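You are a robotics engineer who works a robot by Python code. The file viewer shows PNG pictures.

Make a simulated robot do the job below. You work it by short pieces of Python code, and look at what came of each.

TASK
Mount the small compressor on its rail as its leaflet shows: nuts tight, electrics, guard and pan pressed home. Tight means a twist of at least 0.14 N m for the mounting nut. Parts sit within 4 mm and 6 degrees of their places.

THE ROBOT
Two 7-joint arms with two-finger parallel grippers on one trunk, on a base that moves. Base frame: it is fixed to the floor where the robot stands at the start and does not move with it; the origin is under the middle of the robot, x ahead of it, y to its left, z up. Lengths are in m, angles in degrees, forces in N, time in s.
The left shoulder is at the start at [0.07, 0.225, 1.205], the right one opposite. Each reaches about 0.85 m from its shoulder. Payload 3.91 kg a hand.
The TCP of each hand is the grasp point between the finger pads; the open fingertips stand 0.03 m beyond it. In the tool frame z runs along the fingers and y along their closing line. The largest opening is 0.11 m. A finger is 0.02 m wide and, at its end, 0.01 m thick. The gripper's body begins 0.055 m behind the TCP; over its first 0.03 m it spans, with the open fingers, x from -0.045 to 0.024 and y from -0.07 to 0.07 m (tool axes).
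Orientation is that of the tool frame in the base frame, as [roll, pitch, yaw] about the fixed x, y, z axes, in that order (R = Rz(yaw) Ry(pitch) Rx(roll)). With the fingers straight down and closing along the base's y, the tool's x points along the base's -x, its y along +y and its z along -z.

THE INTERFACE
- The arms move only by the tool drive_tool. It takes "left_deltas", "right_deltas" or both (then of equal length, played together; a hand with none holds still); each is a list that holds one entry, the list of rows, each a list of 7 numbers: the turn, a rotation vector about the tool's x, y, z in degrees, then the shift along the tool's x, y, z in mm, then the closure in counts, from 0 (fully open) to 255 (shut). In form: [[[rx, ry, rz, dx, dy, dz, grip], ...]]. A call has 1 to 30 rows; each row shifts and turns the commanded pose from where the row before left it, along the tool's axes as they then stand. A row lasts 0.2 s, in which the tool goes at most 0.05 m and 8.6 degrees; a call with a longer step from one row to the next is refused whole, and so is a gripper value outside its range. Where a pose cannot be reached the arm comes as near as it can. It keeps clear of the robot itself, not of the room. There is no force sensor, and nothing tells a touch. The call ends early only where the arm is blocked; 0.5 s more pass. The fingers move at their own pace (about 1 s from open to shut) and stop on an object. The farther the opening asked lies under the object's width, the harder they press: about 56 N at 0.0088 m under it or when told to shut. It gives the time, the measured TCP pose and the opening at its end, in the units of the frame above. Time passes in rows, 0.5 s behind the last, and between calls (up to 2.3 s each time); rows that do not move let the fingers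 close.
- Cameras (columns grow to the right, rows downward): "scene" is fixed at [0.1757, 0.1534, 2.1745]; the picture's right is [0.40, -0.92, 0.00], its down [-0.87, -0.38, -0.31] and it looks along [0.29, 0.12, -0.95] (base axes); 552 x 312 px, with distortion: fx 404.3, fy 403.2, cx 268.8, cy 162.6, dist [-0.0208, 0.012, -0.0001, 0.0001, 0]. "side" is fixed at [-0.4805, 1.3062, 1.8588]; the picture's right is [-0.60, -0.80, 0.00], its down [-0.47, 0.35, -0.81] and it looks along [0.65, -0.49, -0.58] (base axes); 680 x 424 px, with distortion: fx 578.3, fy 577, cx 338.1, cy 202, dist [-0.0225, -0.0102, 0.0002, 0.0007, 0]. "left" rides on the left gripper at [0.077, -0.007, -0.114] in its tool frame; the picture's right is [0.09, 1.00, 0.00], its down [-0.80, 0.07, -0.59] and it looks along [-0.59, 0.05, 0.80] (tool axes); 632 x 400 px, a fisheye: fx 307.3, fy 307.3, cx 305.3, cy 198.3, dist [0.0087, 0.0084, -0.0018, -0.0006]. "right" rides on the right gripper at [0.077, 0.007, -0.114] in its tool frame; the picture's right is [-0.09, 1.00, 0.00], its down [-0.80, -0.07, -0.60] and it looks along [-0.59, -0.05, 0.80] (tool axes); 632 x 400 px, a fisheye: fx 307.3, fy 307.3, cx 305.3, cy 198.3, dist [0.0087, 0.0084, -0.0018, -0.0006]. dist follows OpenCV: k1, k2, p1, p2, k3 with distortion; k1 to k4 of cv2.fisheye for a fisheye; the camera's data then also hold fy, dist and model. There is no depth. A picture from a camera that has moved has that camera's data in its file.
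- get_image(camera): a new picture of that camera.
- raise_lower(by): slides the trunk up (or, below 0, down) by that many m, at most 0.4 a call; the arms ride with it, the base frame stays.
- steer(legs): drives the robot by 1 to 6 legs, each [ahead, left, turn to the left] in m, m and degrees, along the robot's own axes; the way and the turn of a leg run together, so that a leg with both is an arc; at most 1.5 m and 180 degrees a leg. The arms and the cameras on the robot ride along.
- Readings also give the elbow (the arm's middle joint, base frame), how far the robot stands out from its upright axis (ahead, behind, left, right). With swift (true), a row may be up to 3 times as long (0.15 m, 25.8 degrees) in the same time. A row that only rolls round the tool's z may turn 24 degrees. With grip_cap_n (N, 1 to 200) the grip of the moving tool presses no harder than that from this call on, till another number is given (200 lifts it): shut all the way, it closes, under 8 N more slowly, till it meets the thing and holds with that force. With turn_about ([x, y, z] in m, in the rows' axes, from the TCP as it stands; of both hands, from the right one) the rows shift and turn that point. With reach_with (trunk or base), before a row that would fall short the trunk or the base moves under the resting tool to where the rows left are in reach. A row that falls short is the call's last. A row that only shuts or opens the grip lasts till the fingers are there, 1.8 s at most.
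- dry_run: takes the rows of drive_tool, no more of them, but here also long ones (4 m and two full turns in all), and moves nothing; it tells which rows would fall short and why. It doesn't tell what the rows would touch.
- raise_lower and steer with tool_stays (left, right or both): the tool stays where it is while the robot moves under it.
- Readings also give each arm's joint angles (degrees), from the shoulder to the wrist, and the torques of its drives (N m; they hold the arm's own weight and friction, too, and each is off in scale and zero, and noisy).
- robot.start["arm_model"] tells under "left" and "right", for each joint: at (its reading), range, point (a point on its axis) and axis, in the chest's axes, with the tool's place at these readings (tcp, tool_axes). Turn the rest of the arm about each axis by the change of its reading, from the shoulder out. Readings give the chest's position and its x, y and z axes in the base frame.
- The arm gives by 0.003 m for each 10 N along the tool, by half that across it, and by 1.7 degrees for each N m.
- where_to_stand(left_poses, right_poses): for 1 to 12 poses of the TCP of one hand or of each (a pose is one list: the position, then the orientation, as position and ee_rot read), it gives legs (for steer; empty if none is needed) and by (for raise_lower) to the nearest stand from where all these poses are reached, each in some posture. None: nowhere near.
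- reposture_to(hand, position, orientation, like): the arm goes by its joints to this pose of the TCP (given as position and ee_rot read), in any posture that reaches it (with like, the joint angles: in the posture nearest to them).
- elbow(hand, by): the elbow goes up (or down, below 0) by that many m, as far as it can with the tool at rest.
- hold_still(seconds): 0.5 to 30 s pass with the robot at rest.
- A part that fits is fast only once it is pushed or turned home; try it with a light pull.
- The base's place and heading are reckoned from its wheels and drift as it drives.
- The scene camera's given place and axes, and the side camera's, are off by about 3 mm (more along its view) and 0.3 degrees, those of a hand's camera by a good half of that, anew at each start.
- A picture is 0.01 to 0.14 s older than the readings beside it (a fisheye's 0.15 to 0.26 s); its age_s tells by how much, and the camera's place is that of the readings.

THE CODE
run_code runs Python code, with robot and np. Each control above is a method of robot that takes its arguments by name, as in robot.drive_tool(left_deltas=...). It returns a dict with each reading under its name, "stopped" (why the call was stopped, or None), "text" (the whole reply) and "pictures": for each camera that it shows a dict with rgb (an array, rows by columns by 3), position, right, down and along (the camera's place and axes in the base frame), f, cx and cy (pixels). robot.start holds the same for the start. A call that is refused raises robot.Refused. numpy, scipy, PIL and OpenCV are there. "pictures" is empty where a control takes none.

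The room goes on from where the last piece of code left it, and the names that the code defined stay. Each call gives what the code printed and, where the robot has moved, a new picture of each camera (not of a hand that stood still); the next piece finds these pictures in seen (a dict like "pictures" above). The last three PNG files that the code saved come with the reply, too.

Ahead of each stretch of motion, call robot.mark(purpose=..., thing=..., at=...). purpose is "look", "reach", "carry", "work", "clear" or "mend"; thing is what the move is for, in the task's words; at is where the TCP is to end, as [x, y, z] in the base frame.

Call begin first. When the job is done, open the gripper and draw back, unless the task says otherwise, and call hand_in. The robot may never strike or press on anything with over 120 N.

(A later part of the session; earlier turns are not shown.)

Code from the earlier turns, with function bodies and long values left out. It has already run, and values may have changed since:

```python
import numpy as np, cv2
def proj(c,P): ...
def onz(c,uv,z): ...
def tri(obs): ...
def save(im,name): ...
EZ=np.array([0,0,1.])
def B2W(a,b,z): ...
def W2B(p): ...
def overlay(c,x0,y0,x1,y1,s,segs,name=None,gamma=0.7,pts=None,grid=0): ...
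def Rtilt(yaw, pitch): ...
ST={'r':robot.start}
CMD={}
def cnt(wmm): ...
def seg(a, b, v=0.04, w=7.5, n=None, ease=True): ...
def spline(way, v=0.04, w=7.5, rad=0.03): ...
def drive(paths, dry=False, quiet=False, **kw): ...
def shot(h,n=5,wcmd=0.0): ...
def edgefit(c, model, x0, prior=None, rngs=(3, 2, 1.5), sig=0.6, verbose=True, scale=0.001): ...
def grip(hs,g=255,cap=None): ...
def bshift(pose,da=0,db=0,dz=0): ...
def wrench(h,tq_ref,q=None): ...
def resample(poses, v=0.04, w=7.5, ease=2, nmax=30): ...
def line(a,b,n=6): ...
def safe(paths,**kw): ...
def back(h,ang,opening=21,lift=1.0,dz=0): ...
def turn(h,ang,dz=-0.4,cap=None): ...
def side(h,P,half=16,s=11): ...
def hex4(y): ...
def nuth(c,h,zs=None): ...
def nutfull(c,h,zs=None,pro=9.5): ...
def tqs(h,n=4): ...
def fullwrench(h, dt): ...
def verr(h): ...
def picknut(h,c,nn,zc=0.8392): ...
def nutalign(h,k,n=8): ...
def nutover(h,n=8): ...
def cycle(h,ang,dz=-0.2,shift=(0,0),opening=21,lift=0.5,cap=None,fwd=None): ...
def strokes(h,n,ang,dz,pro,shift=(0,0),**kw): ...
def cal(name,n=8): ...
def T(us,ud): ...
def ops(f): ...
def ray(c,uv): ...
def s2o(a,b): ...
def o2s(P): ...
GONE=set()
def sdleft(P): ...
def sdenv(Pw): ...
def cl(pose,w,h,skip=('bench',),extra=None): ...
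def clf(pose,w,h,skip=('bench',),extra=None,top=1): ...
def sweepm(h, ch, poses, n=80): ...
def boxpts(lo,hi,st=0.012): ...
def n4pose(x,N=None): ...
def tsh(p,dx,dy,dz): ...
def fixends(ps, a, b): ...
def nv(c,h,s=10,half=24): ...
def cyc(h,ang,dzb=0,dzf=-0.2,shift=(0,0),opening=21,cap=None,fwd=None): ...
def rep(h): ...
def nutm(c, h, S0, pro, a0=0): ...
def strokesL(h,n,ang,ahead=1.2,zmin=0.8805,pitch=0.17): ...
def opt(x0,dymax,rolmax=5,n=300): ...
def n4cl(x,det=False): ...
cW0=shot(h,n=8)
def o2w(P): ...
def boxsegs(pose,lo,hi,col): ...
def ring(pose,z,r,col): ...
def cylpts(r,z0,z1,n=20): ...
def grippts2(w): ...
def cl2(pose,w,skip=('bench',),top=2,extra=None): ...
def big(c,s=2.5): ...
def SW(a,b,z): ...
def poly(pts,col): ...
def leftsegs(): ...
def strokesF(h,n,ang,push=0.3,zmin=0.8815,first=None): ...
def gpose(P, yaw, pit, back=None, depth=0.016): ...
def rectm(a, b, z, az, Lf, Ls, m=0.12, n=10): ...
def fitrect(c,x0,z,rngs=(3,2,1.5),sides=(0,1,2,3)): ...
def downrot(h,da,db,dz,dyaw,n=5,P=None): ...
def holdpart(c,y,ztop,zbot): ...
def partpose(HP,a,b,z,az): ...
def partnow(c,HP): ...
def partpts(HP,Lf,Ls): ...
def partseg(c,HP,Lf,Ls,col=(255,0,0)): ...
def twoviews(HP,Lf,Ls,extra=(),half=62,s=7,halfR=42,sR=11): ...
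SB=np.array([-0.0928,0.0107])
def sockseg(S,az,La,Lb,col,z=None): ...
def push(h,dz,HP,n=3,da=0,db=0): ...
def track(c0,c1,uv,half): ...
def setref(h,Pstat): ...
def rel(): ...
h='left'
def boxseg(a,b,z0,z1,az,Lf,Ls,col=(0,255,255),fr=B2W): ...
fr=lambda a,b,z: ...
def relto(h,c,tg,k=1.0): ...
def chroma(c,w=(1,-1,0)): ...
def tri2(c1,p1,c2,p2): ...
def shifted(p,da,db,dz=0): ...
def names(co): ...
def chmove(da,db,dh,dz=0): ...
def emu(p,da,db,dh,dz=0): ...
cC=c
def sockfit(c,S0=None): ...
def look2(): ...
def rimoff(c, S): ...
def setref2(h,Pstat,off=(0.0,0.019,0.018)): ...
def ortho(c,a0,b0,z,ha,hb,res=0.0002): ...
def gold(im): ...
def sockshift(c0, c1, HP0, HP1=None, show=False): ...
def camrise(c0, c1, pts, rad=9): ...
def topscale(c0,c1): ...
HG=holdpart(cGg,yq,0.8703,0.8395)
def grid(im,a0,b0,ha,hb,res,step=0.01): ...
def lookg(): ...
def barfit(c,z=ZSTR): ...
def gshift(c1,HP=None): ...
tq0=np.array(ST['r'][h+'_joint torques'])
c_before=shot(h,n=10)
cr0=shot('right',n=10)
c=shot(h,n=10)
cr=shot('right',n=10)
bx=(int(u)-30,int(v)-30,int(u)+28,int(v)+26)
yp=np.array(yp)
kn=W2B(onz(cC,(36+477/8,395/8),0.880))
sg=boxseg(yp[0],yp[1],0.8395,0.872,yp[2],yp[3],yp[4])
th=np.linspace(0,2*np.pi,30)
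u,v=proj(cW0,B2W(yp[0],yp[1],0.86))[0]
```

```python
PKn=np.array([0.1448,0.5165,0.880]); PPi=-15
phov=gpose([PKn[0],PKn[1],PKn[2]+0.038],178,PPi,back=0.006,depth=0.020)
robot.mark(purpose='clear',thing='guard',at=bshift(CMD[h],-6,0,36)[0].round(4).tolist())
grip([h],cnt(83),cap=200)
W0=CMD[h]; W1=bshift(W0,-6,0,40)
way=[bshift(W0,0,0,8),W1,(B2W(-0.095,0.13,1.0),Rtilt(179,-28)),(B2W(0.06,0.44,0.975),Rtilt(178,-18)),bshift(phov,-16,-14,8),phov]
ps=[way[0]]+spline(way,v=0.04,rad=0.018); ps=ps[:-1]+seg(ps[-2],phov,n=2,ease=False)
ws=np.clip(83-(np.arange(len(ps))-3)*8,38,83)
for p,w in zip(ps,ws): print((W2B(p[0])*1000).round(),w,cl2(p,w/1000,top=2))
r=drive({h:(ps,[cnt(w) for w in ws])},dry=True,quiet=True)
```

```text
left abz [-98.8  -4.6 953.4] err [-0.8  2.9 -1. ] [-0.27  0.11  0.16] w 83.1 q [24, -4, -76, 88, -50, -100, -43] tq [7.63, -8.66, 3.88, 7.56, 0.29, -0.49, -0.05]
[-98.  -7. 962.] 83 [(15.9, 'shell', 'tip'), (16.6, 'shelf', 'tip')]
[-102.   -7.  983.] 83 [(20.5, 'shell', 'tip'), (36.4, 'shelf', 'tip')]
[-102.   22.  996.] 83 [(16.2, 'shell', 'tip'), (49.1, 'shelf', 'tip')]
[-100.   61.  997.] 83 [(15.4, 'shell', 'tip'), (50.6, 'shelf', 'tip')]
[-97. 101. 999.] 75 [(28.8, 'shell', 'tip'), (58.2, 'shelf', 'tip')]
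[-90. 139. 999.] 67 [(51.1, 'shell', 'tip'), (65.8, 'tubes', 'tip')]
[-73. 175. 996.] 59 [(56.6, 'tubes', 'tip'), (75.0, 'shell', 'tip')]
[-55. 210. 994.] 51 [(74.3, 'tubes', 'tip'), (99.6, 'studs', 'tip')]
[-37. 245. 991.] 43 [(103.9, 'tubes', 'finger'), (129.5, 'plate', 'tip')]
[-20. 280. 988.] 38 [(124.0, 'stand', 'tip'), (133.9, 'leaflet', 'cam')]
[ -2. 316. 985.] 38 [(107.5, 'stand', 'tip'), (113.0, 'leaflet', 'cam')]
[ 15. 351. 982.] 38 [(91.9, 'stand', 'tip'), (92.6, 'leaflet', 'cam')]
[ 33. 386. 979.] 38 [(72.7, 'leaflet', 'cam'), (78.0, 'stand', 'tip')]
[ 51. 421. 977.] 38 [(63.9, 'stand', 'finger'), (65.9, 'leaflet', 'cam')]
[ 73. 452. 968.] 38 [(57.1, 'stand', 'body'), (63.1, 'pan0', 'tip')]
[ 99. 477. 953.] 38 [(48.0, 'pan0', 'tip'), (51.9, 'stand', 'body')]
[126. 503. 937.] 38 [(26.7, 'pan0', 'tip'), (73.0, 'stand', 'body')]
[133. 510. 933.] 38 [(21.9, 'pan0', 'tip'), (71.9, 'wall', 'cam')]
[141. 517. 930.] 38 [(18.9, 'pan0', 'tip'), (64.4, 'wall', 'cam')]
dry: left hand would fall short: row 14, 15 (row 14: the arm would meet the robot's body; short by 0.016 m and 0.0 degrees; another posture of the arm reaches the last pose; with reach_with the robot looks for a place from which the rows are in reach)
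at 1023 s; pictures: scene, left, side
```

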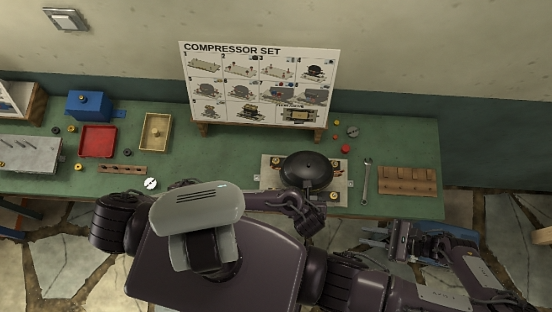

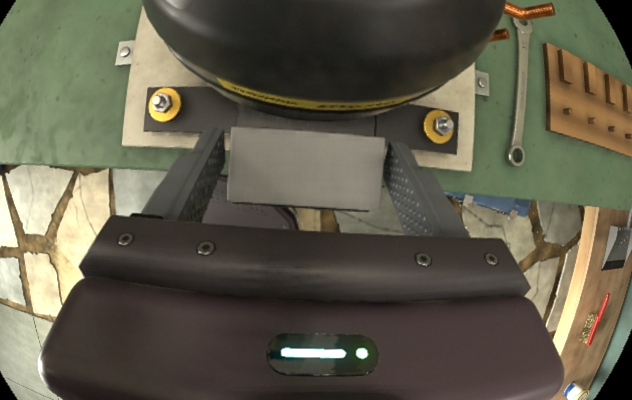

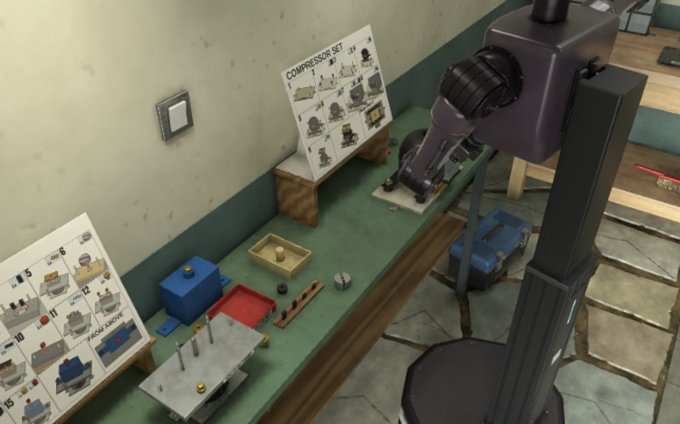

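```python
PINp=np.array([0.0006,-0.0065,1.0125+0.0405])
def panplan(yaw,pit,rot,myaw,mp,rows=False):
    hv=gpose([PKn[0],PKn[1],PKn[2]+0.038],yaw,pit,back=0.006,depth=0.020); gk=bshift(hv,0,0,-38)
    way=[bshift(W0,0,0,8),W1,(B2W(-0.095,0.13,1.0),Rtilt(179+(myaw-179)*0.2,-30)),(B2W(0.05,0.44,0.975),Rtilt(myaw,mp)),bshift(hv,-16,-14,8),hv]
    pl=gpose(PINp,yaw+rot,pit,back=0.006,depth=0.020)
    way2=[gk,bshift(gk,-5,0,45),(B2W(0.03,0.46,1.02),Rtilt(yaw+rot*0.15,pit)),(B2W(-0.01,0.26,1.09),Rtilt(yaw+rot*0.8,pit)),bshift(pl,0,88,28),bshift(pl,0,0,28),pl]
    return way,way2
for yaw,pit,rot,myaw,mp in ((178,-15,-88,178,-30),(178,-25,-88,178,-30),(178,-25,-88,160,-30),(200,-20,-88,190,-30),(160,-20,-88,160,-30),(110,-20,92,125,-30),(90,-20,92,112,-32),(130,-20,92,140,-30)):
    way,way2=panplan(yaw,pit,rot,myaw,mp); print(yaw,pit,rot,myaw,mp,end=' ')
    full=way+way2; rows=[full[0]]
    for a_,b_ in zip(full[:-1],full[1:]): rows+=seg(a_,b_,n=2,ease=False)
    r=drive({h:(rows,255)},dry=True,quiet=True)
```

```text
178 -15 -88 178 -30 dry: every row is in reach
178 -25 -88 178 -30 dry: every row is in reach
178 -25 -88 160 -30 dry: every row is in reach
200 -20 -88 190 -30 dry: every row is in reach
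160 -20 -88 160 -30 dry: every row is in reach
110 -20 92 125 -30 dry: left hand would fall short: row 23, 24, 25 (row 23: the arm would meet the robot's body; short by 0.01 m and 0.0 degrees; another posture of the arm reaches the last pose; with reach_with the robot looks for a place from which the rows are in reach)
90 -20 92 112 -32 dry: every row is in reach
130 -20 92 140 -30 dry: left hand would fall short: row 23, 24, 25 (row 23: the arm would meet the robot's body; short by 0.032 m and 0.0 degrees; no clear posture reaches the last pose from here; it does with the base -0.071 m ahead and -0.071 to the left; it does with the tool turned by [5.0, -14.0, -4.0] degrees about the base axes; with reach_with the robot looks for a place from which the rows are in reach)
at 1023 s; pictures: scene, side
```

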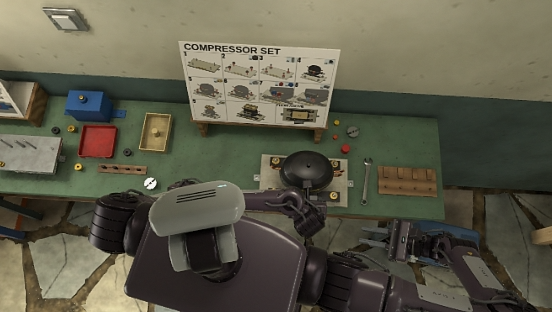

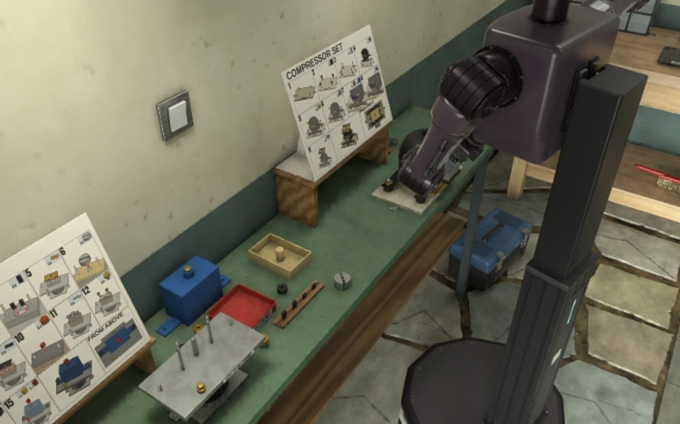

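```python
way,_=panplan(178,-15,-88.5,178,-30)
ps=[way[0]]+spline(way,v=0.04,rad=0.018); ps=ps[:-1]+seg(ps[-2],way[-1],n=2,ease=False)
ws=np.clip(83-(np.arange(len(ps))-3)*8,38,83)
mc=min(cl2(p,w/1000,top=1)[0] for p,w in zip(ps,ws)); print(len(ps),mc); assert mc[0]>12
robot.mark(purpose='reach',thing='pan',at=way[-1][0].round(4).tolist())
safe({h:(ps,[cnt(w) for w in ws])})
c=shot(h,n=8); cPh=c; u,v=proj(c,B2W(*PKn))[0]
def circseg(a,b,z,r,col=(255,0,0)): return (np.array([B2W(a+r*np.cos(t),b+r*np.sin(t),z) for t in np.linspace(0,2*np.pi,40)]),col)
save(overlay(c,int(u)-120,int(v)-130,int(u)+120,int(v)+80,5,[(s,(0,255,255)) for s in rectm(PKn[0],PKn[1],0.872,np.radians(-2),0.137,0.089,0)]+[circseg(*PKn,0.0102)],gamma=0.8),'a.png')
cr=shot('right',n=12); u,v=proj(cr,B2W(SB[0],-0.008,0.92))[0]; save(overlay(cr,int(u)-50,int(v)-42,int(u)+50,int(v)+50,10,[],gamma=0.7),'b.png')
```

```text
19 (15.3, 'shell', 'tip')
dry: every row is in reach
left abz [141.4 518.9 928.7] err [ 0.7  2.2 -0.9] [-0.22  0.3   0.06] w 38.3 q [31, 75, -59, 96, -50, -21, -72] tq [8.49, 10.05, 8.26, 2.39, 0.39, -0.31, 0.01]
at 1028 s; pictures: scene, left, side, a.png, b.png
```

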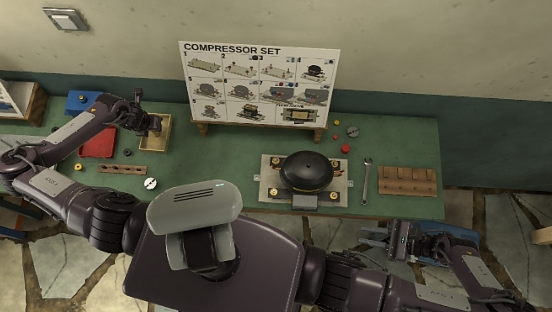

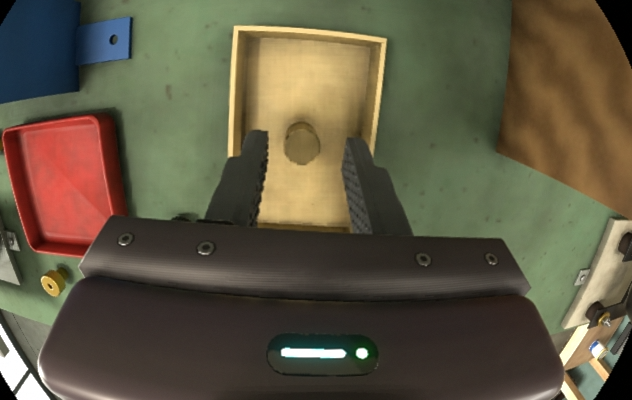

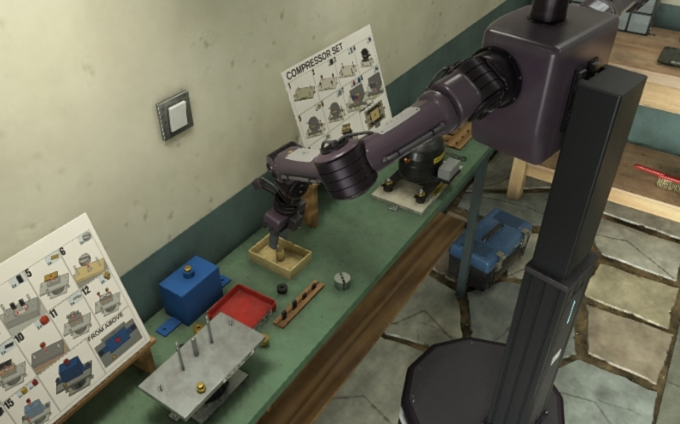

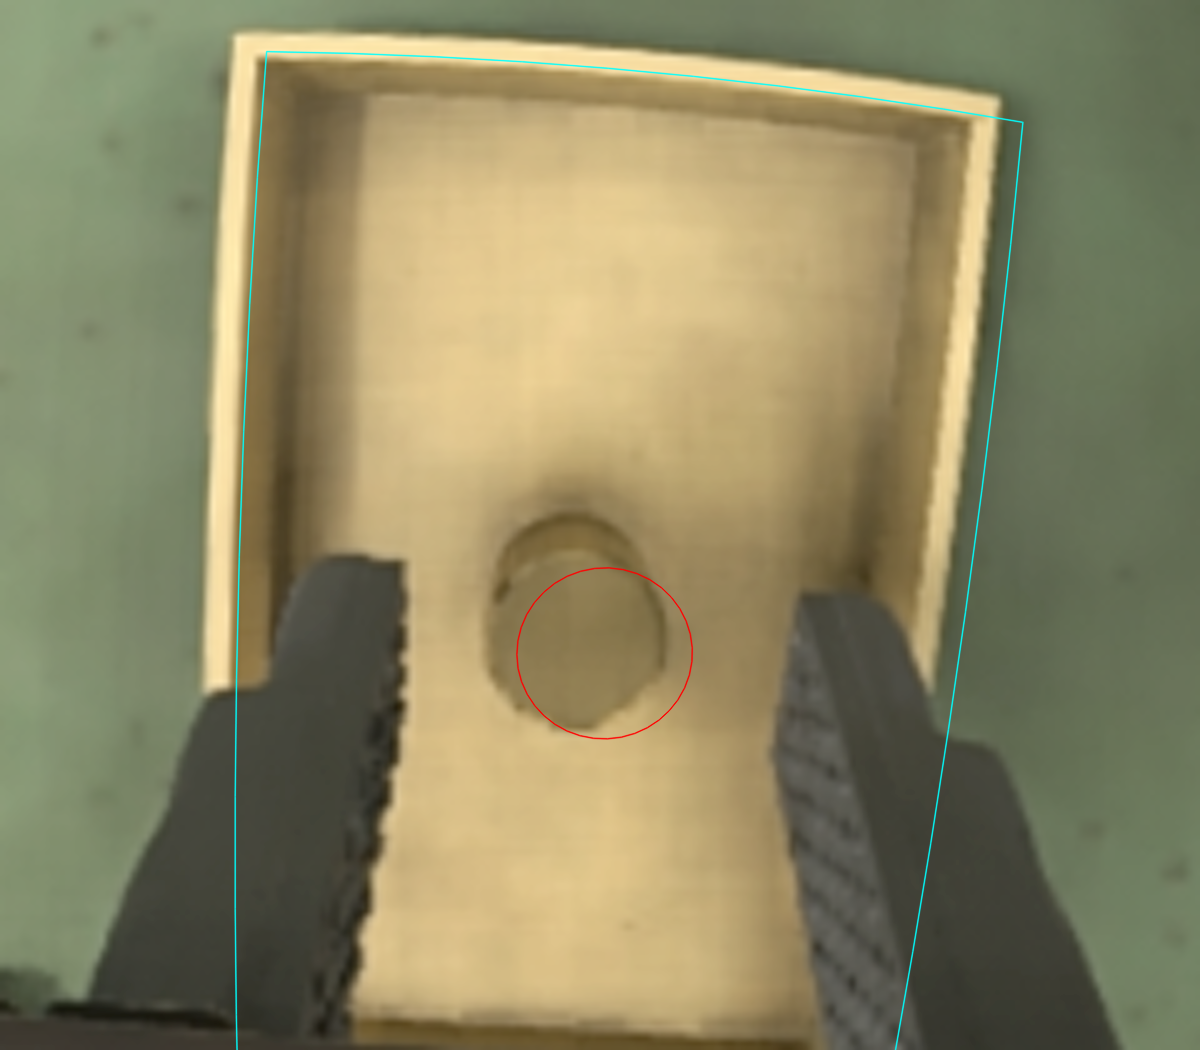

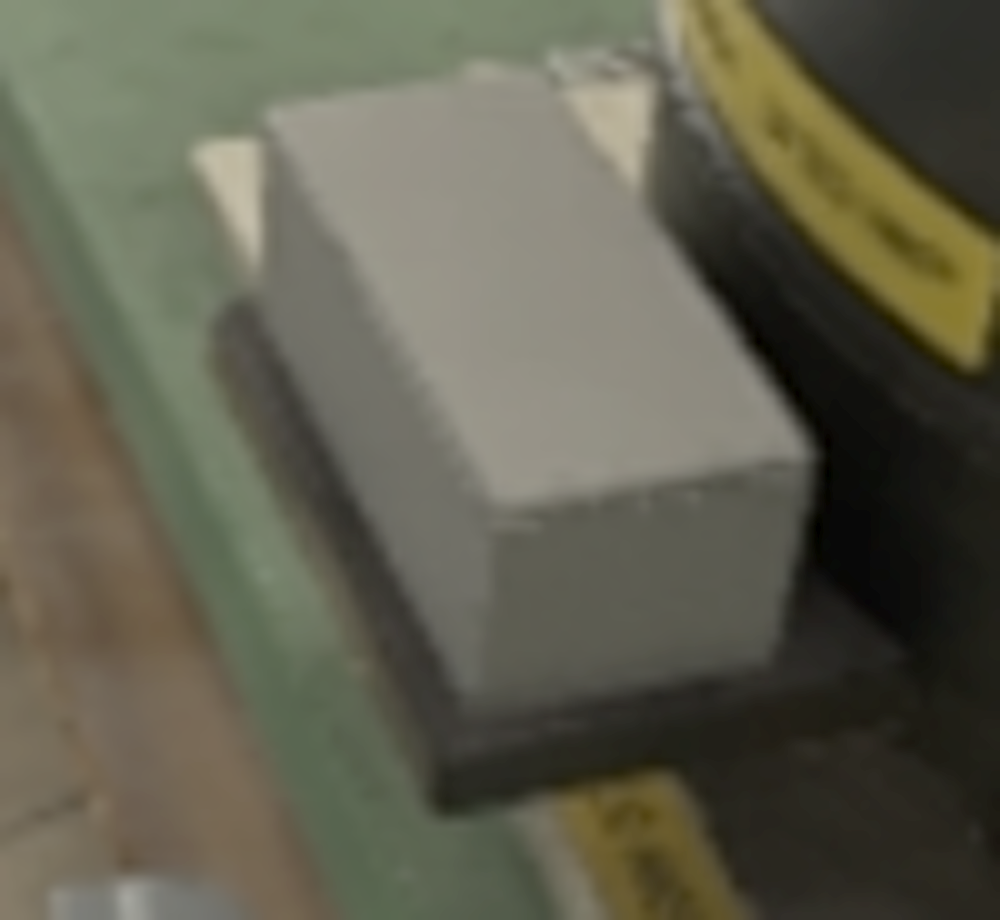

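```python
def knobfit(c,k0,z,r0=0.0105,th0=100,th1=260):
    th=np.radians(np.r_[np.linspace(60,300,36)])
    y=np.array(edgefit(c,lambda y:[np.array([B2W(y[0]+y[2]*np.cos(t),y[1]+y[2]*np.sin(t),z) for t in th])],[k0[0],k0[1],r0],rngs=(3,2,1.5))); print('knob',(y*1000).round(2)); return y
def panfit(c,x0,z,L=0.1385):
    # far edge and both long sides, outer edges, by their colour against the green bench
    cc=chroma(c,(1.2,-1.0,0.0))
    y=np.array(edgefit(cc,lambda y:[rectm(y[0],y[1],z,y[2]*10,L,y[3],m=0.05,n=20)[i][sl] for i,sl in((0,slice(None)),(1,slice(11,None)),(3,slice(11,None)))],[x0[0],x0[1],np.radians(x0[2])/10,x0[3]],rngs=(3,2,1.5))); y[2]=np.degrees(y[2]*10)
    print('pan',(y[[0,1,3]]*1000).round(2),'az %.2f'%y[2]); return y
yk=knobfit(c,[0.1463,0.5198],0.880); ypn=panfit(c,[0.1468,0.5198,-2,0.0895],0.872)
x=tri([(cC,np.array([36+477/8-0.45,395/8-0.45])),(c,proj(c,B2W(yk[0],yk[1],0.880))[0])]); print(W2B(x[0]),x[1])
x=tri([(cW0,np.array([int(proj(cW0,B2W(yp[0],yp[1],0.86))[0][0])-100+543/6-0.42,int(proj(cW0,B2W(yp[0],yp[1],0.86))[0][1])-70+481/6-0.42])),(c,proj(c,B2W(yk[0],yk[1],0.880))[0])]); print(W2B(x[0]),x[1])
u,v=proj(c,B2W(*PKn))[0]
save(overlay(c,int(u)-120,int(v)-130,int(u)+120,int(v)+80,5,[(s,(0,255,255)) for s in rectm(ypn[0],ypn[1],0.872,np.radians(ypn[2]),0.1385,ypn[3],0)]+[circseg(yk[0],yk[1],0.88,yk[2]),circseg(yk[0],yk[1],0.8425,yk[2])],gamma=0.8),'a.png')
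```

```text
fit rms px 0.5 used [36]
knob [146.62 520.05  10.8 ]
  fit rms px 0.12 used [20, 9, 9]
pan [146.61 519.88  89.97] az -1.79
[0.14653924 0.51925869 0.87618317] [[-0.7, 0.7], [1.2, -1.1]]
[0.14583378 0.52011012 0.87649552] [[-0.1, -0.2], [-0.3, 0.1]]
at 1028 s; pictures: a.png
```

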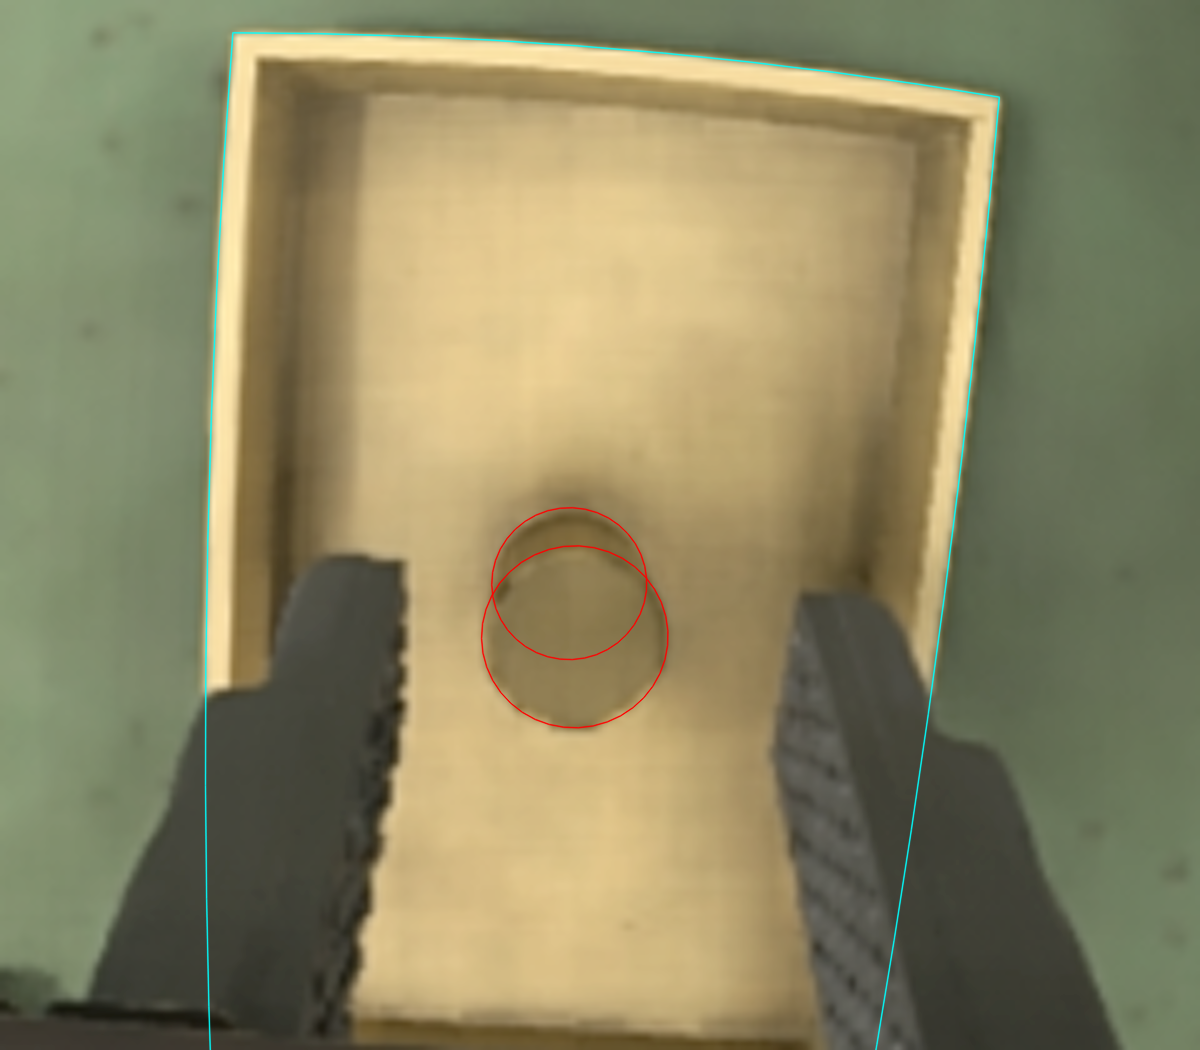

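```python
PKn=np.array([0.1460,0.5200,0.877]); tg=gpose(PKn,178.2,-15,back=0.0065,depth=0.021); T1=relto(h,c,tg); print((W2B(T1[0])-W2B(CMD[h][0]))*1000)
mid=(T1[0]+EZ*0.026,T1[1]); ps=resample(line(CMD[h],mid,6)+line(mid,T1,6)[1:],v=0.012,ease=1)
robot.mark(purpose='reach',thing='pan',at=tg[0].round(4).tolist())
safe({h:(ps,cnt(33))})
c=shot(h,n=8); yk=knobfit(c,PKn,0.877); ypn=panfit(c,[0.1466,0.5199,-1.8,0.090],0.872); p,R=c['tool']
off=(W2B(gpose([yk[0],yk[1],0.877],178.2,-15,back=0.0065,depth=0.021)[0])-W2B(p))*1000; print('off',off)
u,v=proj(c,B2W(*PKn))[0]
save(overlay(c,int(u)-130,int(v)-160,int(u)+130,int(v)+60,5,[(s,(0,255,255)) for s in rectm(ypn[0],ypn[1],0.872,np.radians(ypn[2]),0.1385,ypn[3],0)]+[circseg(yk[0],yk[1],0.877,yk[2]),circseg(yk[0],yk[1],0.8425,yk[2])],gamma=0.8),'a.png')
```

```text
[  0.68538461   1.21685034 -41.76190861]
dry: every row is in reach
left abz [143.4 518.8 886.5] err [ 2.   0.9 -1.3] [-0.05 -0.23  0.12] w 33.2 q [30, 70, -61, 89, -45, -22, -76] tq [8.75, 10.23, 7.77, 2.72, 0.53, -0.18, -0.02]
  fit rms px 0.46 used [35]
knob [147.7  520.76  10.76]
  fit rms px 0.09 used [20, 9, 1]
pan [146.29 519.63  89.92] az -1.84
off [0.44851177 1.8840216  0.71368787]
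at 1029 s; pictures: scene, left, side, a.png
```

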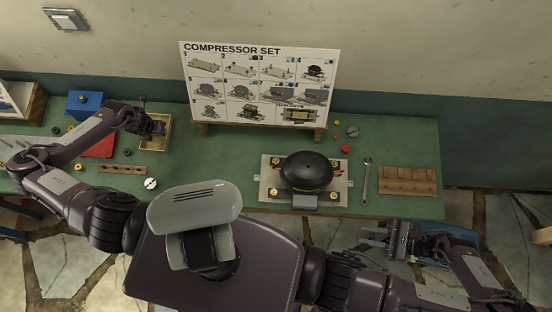

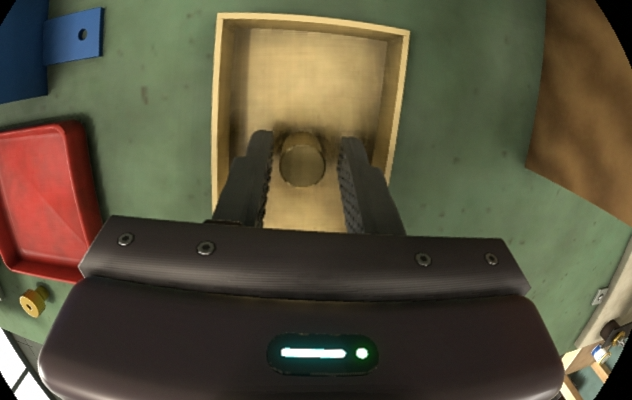

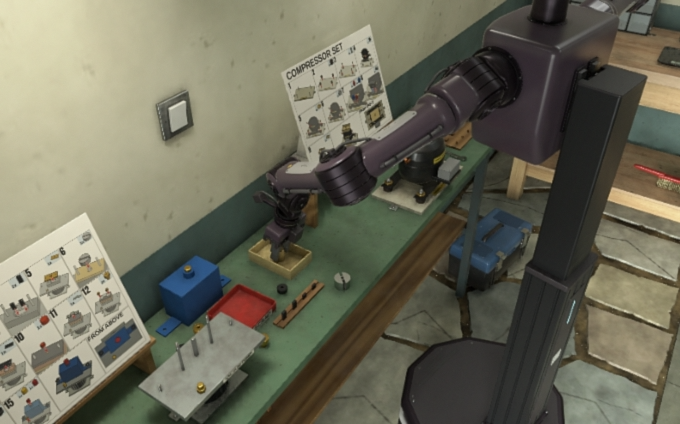

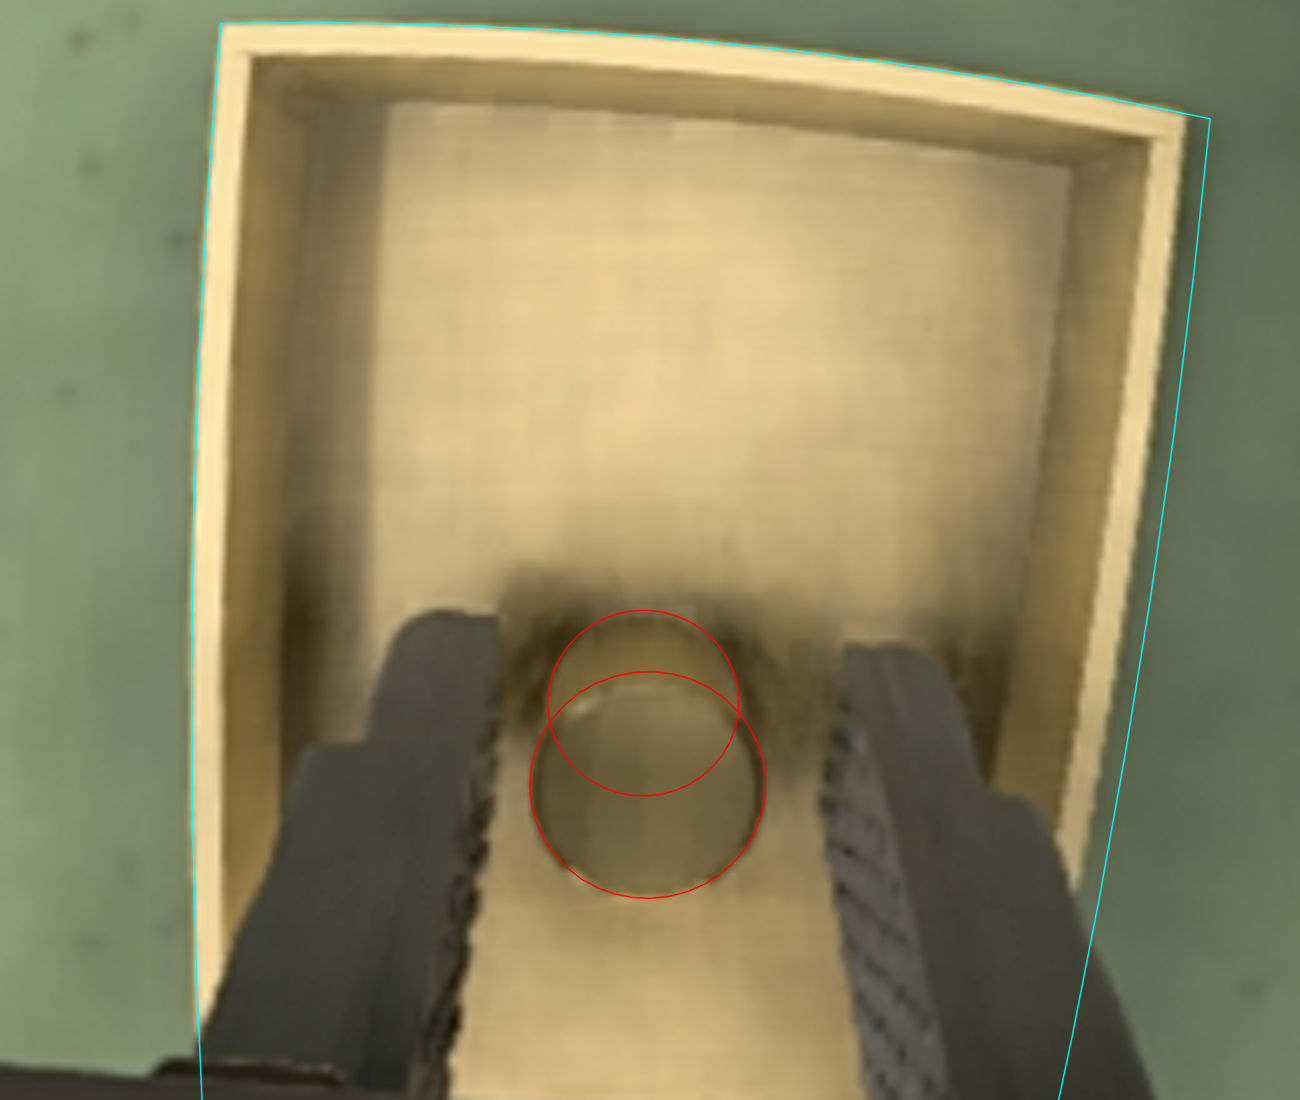

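```python
safe({h:([bshift(CMD[h],0,1.6,0.4)],cnt(33))}); grip([h],255,cap=200)
c=shot(h,n=10); cPg=c; p,R=c['tool']
yk=knobfit(c,[0.1475,0.5205],0.877,r0=0.0102); ypn=panfit(c,[0.1466,0.5207,-1.8,0.088],0.872)
print('knob in tool',R.T@(B2W(yk[0],yk[1],0.877)-p)*1000,'pan centre in tool',R.T@(B2W(ypn[0],ypn[1],0.877)-p)*1000)
u,v=proj(c,B2W(*PKn))[0]
save(overlay(c,int(u)-130,int(v)-160,int(u)+130,int(v)+60,5,[(s,(0,255,255)) for s in rectm(ypn[0],ypn[1],0.872,np.radians(ypn[2]),0.1385,ypn[3],0)]+[circseg(yk[0],yk[1],0.877,yk[2]),circseg(yk[0],yk[1],0.8425,yk[2])],gamma=0.8),'a.png')
save(np.hstack([overlay(c,int(u)-35,int(v)-45,int(u)+35,int(v)+30,12,[],gamma=0.55),overlay(c,int(u)-35,int(v)-45,int(u)+35,int(v)+30,12,[circseg(yk[0],yk[1],0.877,yk[2])],gamma=0.55)]),'b.png')
```

```text
dry: every row is in reach
left abz [141.6 522.  886.5] err [ 0.2  2.5 -1.7] [-0.05 -0.13  0.12] w 33.2 q [30, 70, -61, 89, -45, -21, -76] tq [8.78, 9.82, 7.71, 2.33, 0.54, -0.11, -0.07]
left abz [141.5 521.6 886.9] err [ 0.2  2.1 -1.3] [-0.05 -0.23  0.12] w 20.4 q [30, 70, -61, 89, -45, -21, -76] tq [9.24, 9.77, 8.02, 2.39, 0.47, -0.18, -0.04]
  fit rms px 0.53 used [19]
knob [147.29 521.22  10.44]
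  fit rms px 0.13 used [20, 9, 9]
pan [145.9  520.92  89.11] az -1.85
knob in tool [ 2.90983836 -0.38553502 11.24999636] pan centre in tool [ 1.57434524 -0.03844482 10.90233487]
at 1031 s; pictures: scene, left, side, a.png, b.png
```

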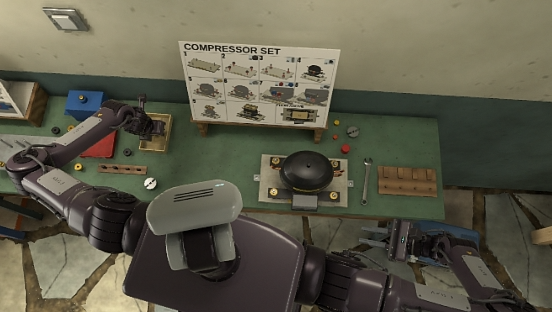

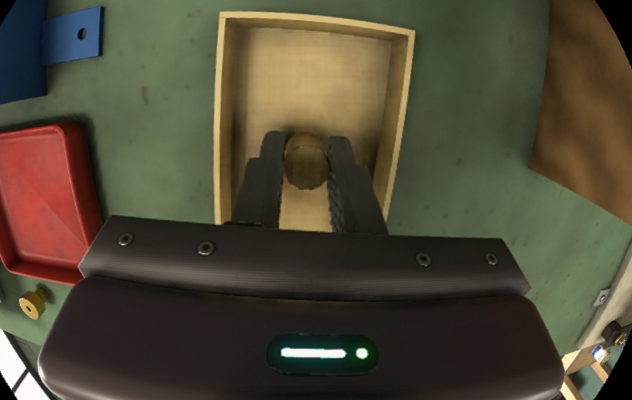

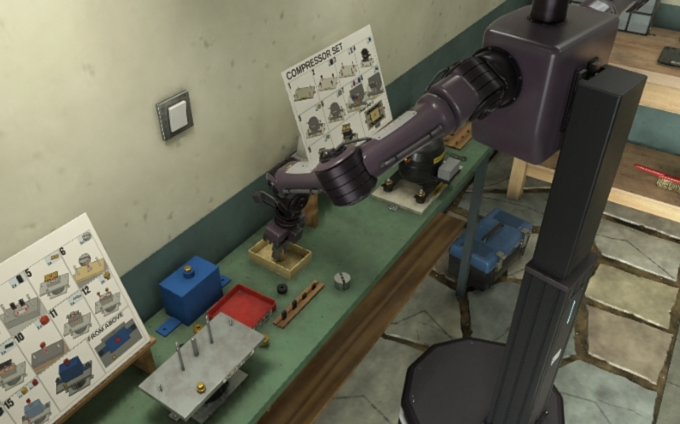

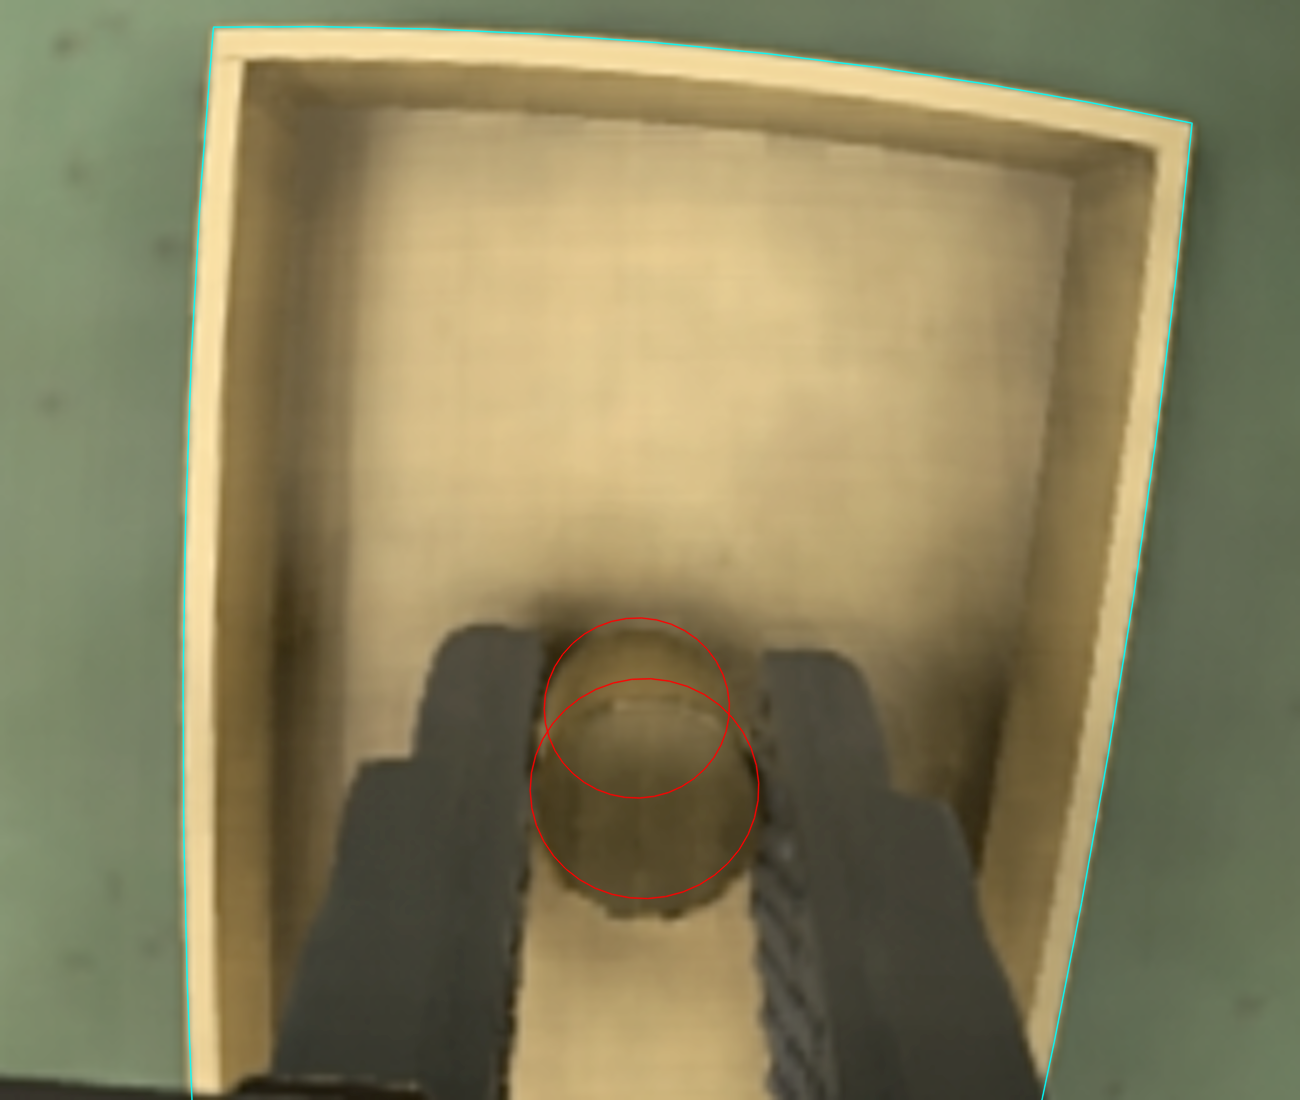

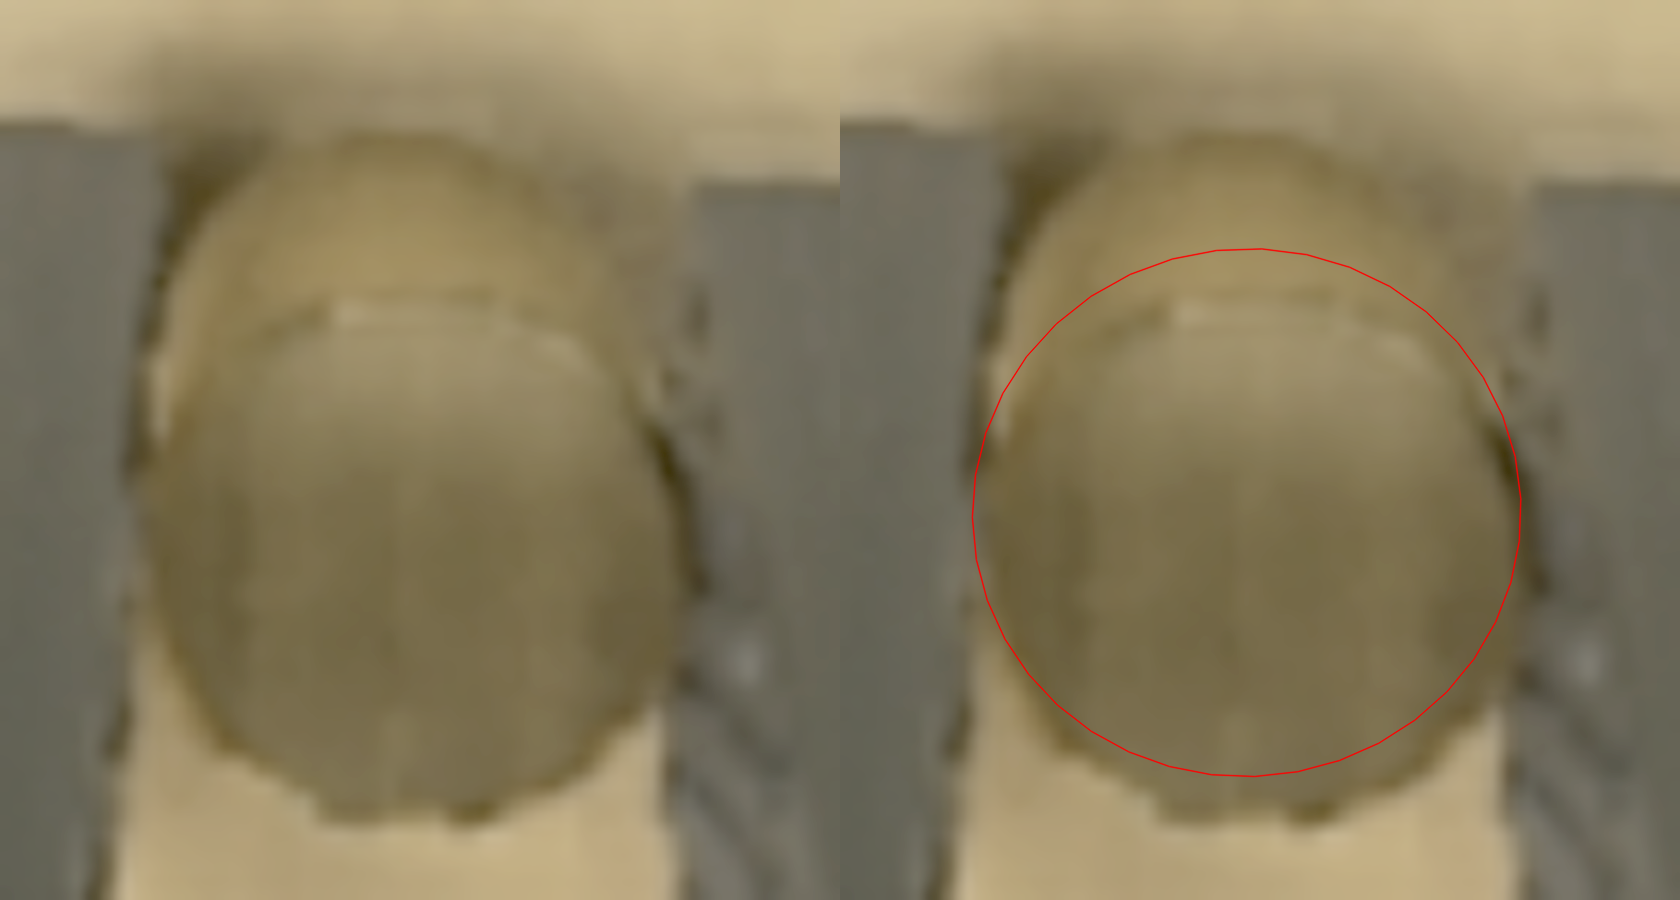

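```python
HN=holdpart(cPg,np.array([0.1459,0.5209,-1.85]),0.8705,0.8395); GONE.add('pan'); LN=(0.1385,0.089); X=partpts(HN,*LN)
PIN=np.array([0.0006,-0.0065]); tgt=partpose(HN,PIN[0],PIN[1]+0.088,1.041,-90.5); W0=CMD[h]
way=[W0,bshift(W0,-4,0,36),(B2W(0.02,0.46,1.01),Rtilt(165,-15)),(B2W(-0.02,0.27,1.085),Rtilt(108,-15)),tgt]
ps=spline(way,v=0.036,rad=0.03); ps=[bshift(W0,0,0,6)]+ps[:-1]+seg(ps[-2],tgt,n=2,ease=False); print(len(ps))
for p in ps: print((W2B(p[0]+p[1]@HN['o'])*1000).round(),cl2(p,0.021,top=2,extra=X))
r=drive({h:(ps+[bshift(tgt,0,-44,0),bshift(tgt,0,-88,0),bshift(tgt,0,-88,-29),bshift(tgt,0,-88,-42)],255)},dry=True,quiet=True)
```

```text
22
[146. 519. 847.] [(30.0, 'knobs', 'load'), (51.0, 'vanes', 'load')]
[145. 519. 852.] [(29.8, 'knobs', 'load'), (49.8, 'vanes', 'load')]
[135. 515. 877.] [(36.5, 'knobs', 'load'), (48.3, 'vanes', 'load')]
[111. 504. 899.] [(42.6, 'vanes', 'load'), (57.7, 'knobs', 'load')]
[ 85. 490. 918.] [(46.8, 'vanes', 'load'), (60.8, 'knobs', 'load')]
[ 58. 476. 938.] [(45.0, 'stand', 'load'), (58.8, 'leaflet', 'load')]
[ 33. 461. 956.] [(42.3, 'stand', 'load'), (53.5, 'leaflet', 'load')]
[ 21. 440. 969.] [(49.9, 'stand', 'load'), (59.3, 'leaflet', 'load')]
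[ 15. 415. 979.] [(45.0, 'stand', 'load'), (54.5, 'leaflet', 'load')]
[  9. 389. 989.] [(33.4, 'stand', 'load'), (42.6, 'leaflet', 'load')]
[  4. 364. 999.] [(39.1, 'stand', 'load'), (47.2, 'leaflet', 'load')]
[  -2.  339. 1009.] [(47.5, 'stand', 'load'), (55.6, 'leaflet', 'load')]
[  -7.  314. 1018.] [(59.0, 'stand', 'load'), (66.9, 'leaflet', 'load')]
[ -13.  289. 1028.] [(72.5, 'stand', 'load'), (80.3, 'leaflet', 'load')]
[ -17.  262. 1036.] [(83.4, 'stand', 'load'), (90.9, 'leaflet', 'load')]
[ -15.  229. 1038.] [(73.4, 'tubes', 'load'), (86.2, 'stand', 'load')]
[ -11.  193. 1039.] [(54.7, 'tubes', 'load'), (77.3, 'shell', 'load')]
[  -7.  157. 1040.] [(52.2, 'tubes', 'load'), (53.2, 'shell', 'load')]
[  -4.  123. 1040.] [(34.6, 'shell', 'load'), (52.7, 'tubes', 'load')]
[  -1.   92. 1041.] [(30.8, 'pin', 'load'), (31.4, 'shell', 'load')]
[   0.   87. 1041.] [(26.1, 'pin', 'load'), (30.8, 'shell', 'load')]
[   1.   81. 1041.] [(21.8, 'pin', 'load'), (30.2, 'shell', 'load')]
dry: every row is in reach
at 1031 s; pictures: scene, side
```

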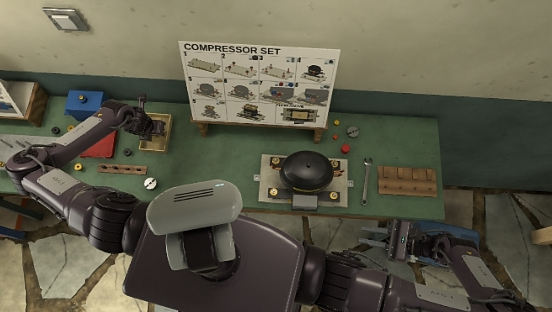

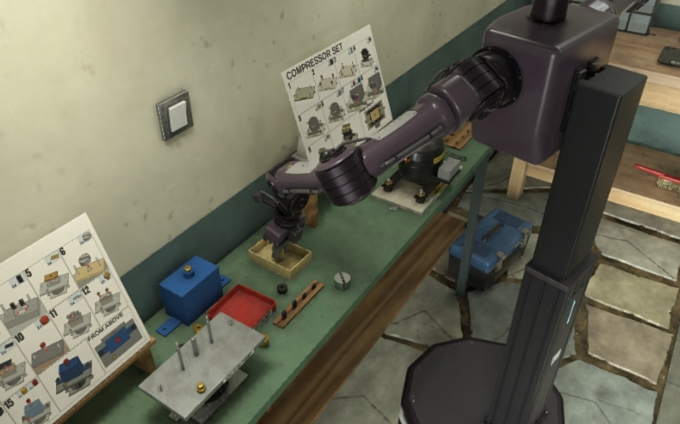

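```python
robot.mark(purpose='carry',thing='pan',at=bshift(tgt,0,-88,-28)[0].round(4).tolist())
safe({h:(ps,255)}); tq0=np.array(ST['r'][h+'_joint torques']); print(ST['r']['left_elbow'] if 'left_elbow' in ST['r'] else '')
c=shot(h,n=12); cP1=c; P=partnow(c,HN); print(P)
u,v=proj(c,B2W(PIN[0],PIN[1],1.0285))[0]; print(u,v)
sg=[circseg(PIN[0],PIN[1],1.0285,0.0057),circseg(PIN[0],PIN[1],1.0125,0.0057,(0,255,255))]
save(np.hstack([overlay(c,int(u)-35,max(0,int(v)-35),int(u)+35,int(v)+35,12,[],gamma=0.55),overlay(c,int(u)-35,max(0,int(v)-35),int(u)+35,int(v)+35,12,sg,gamma=0.55)]),'a.png')
save(overlay(c,0,0,632,260,3,[(s,(0,255,255)) for s in rectm(P[0][0],P[0][1],P[0][2]+0.0325,np.radians(P[1]),0.1385,0.0891,0)],gamma=0.8),'b.png')
```

```text
dry: every row is in reach
left abz [   0.8   89.8 1088.9] err [0.2 4.  0.2] [ 0.04  0.25 -0.13] w 20.5 q [87, 23, -94, 110, -71, -7, -83] tq [14.13, 0.41, 9.16, 1.17, 0.56, -0.16, -0.05]
[0.4545, 0.6246, 1.3713]
(array([0.00089183, 0.08544682, 1.04097981]), np.float64(-90.40875943999916), array([0.01479601, 0.265244  ]))
316.41113266086694 -5.322582904842307
at 1036 s; pictures: scene, left, side, a.png, b.png
```

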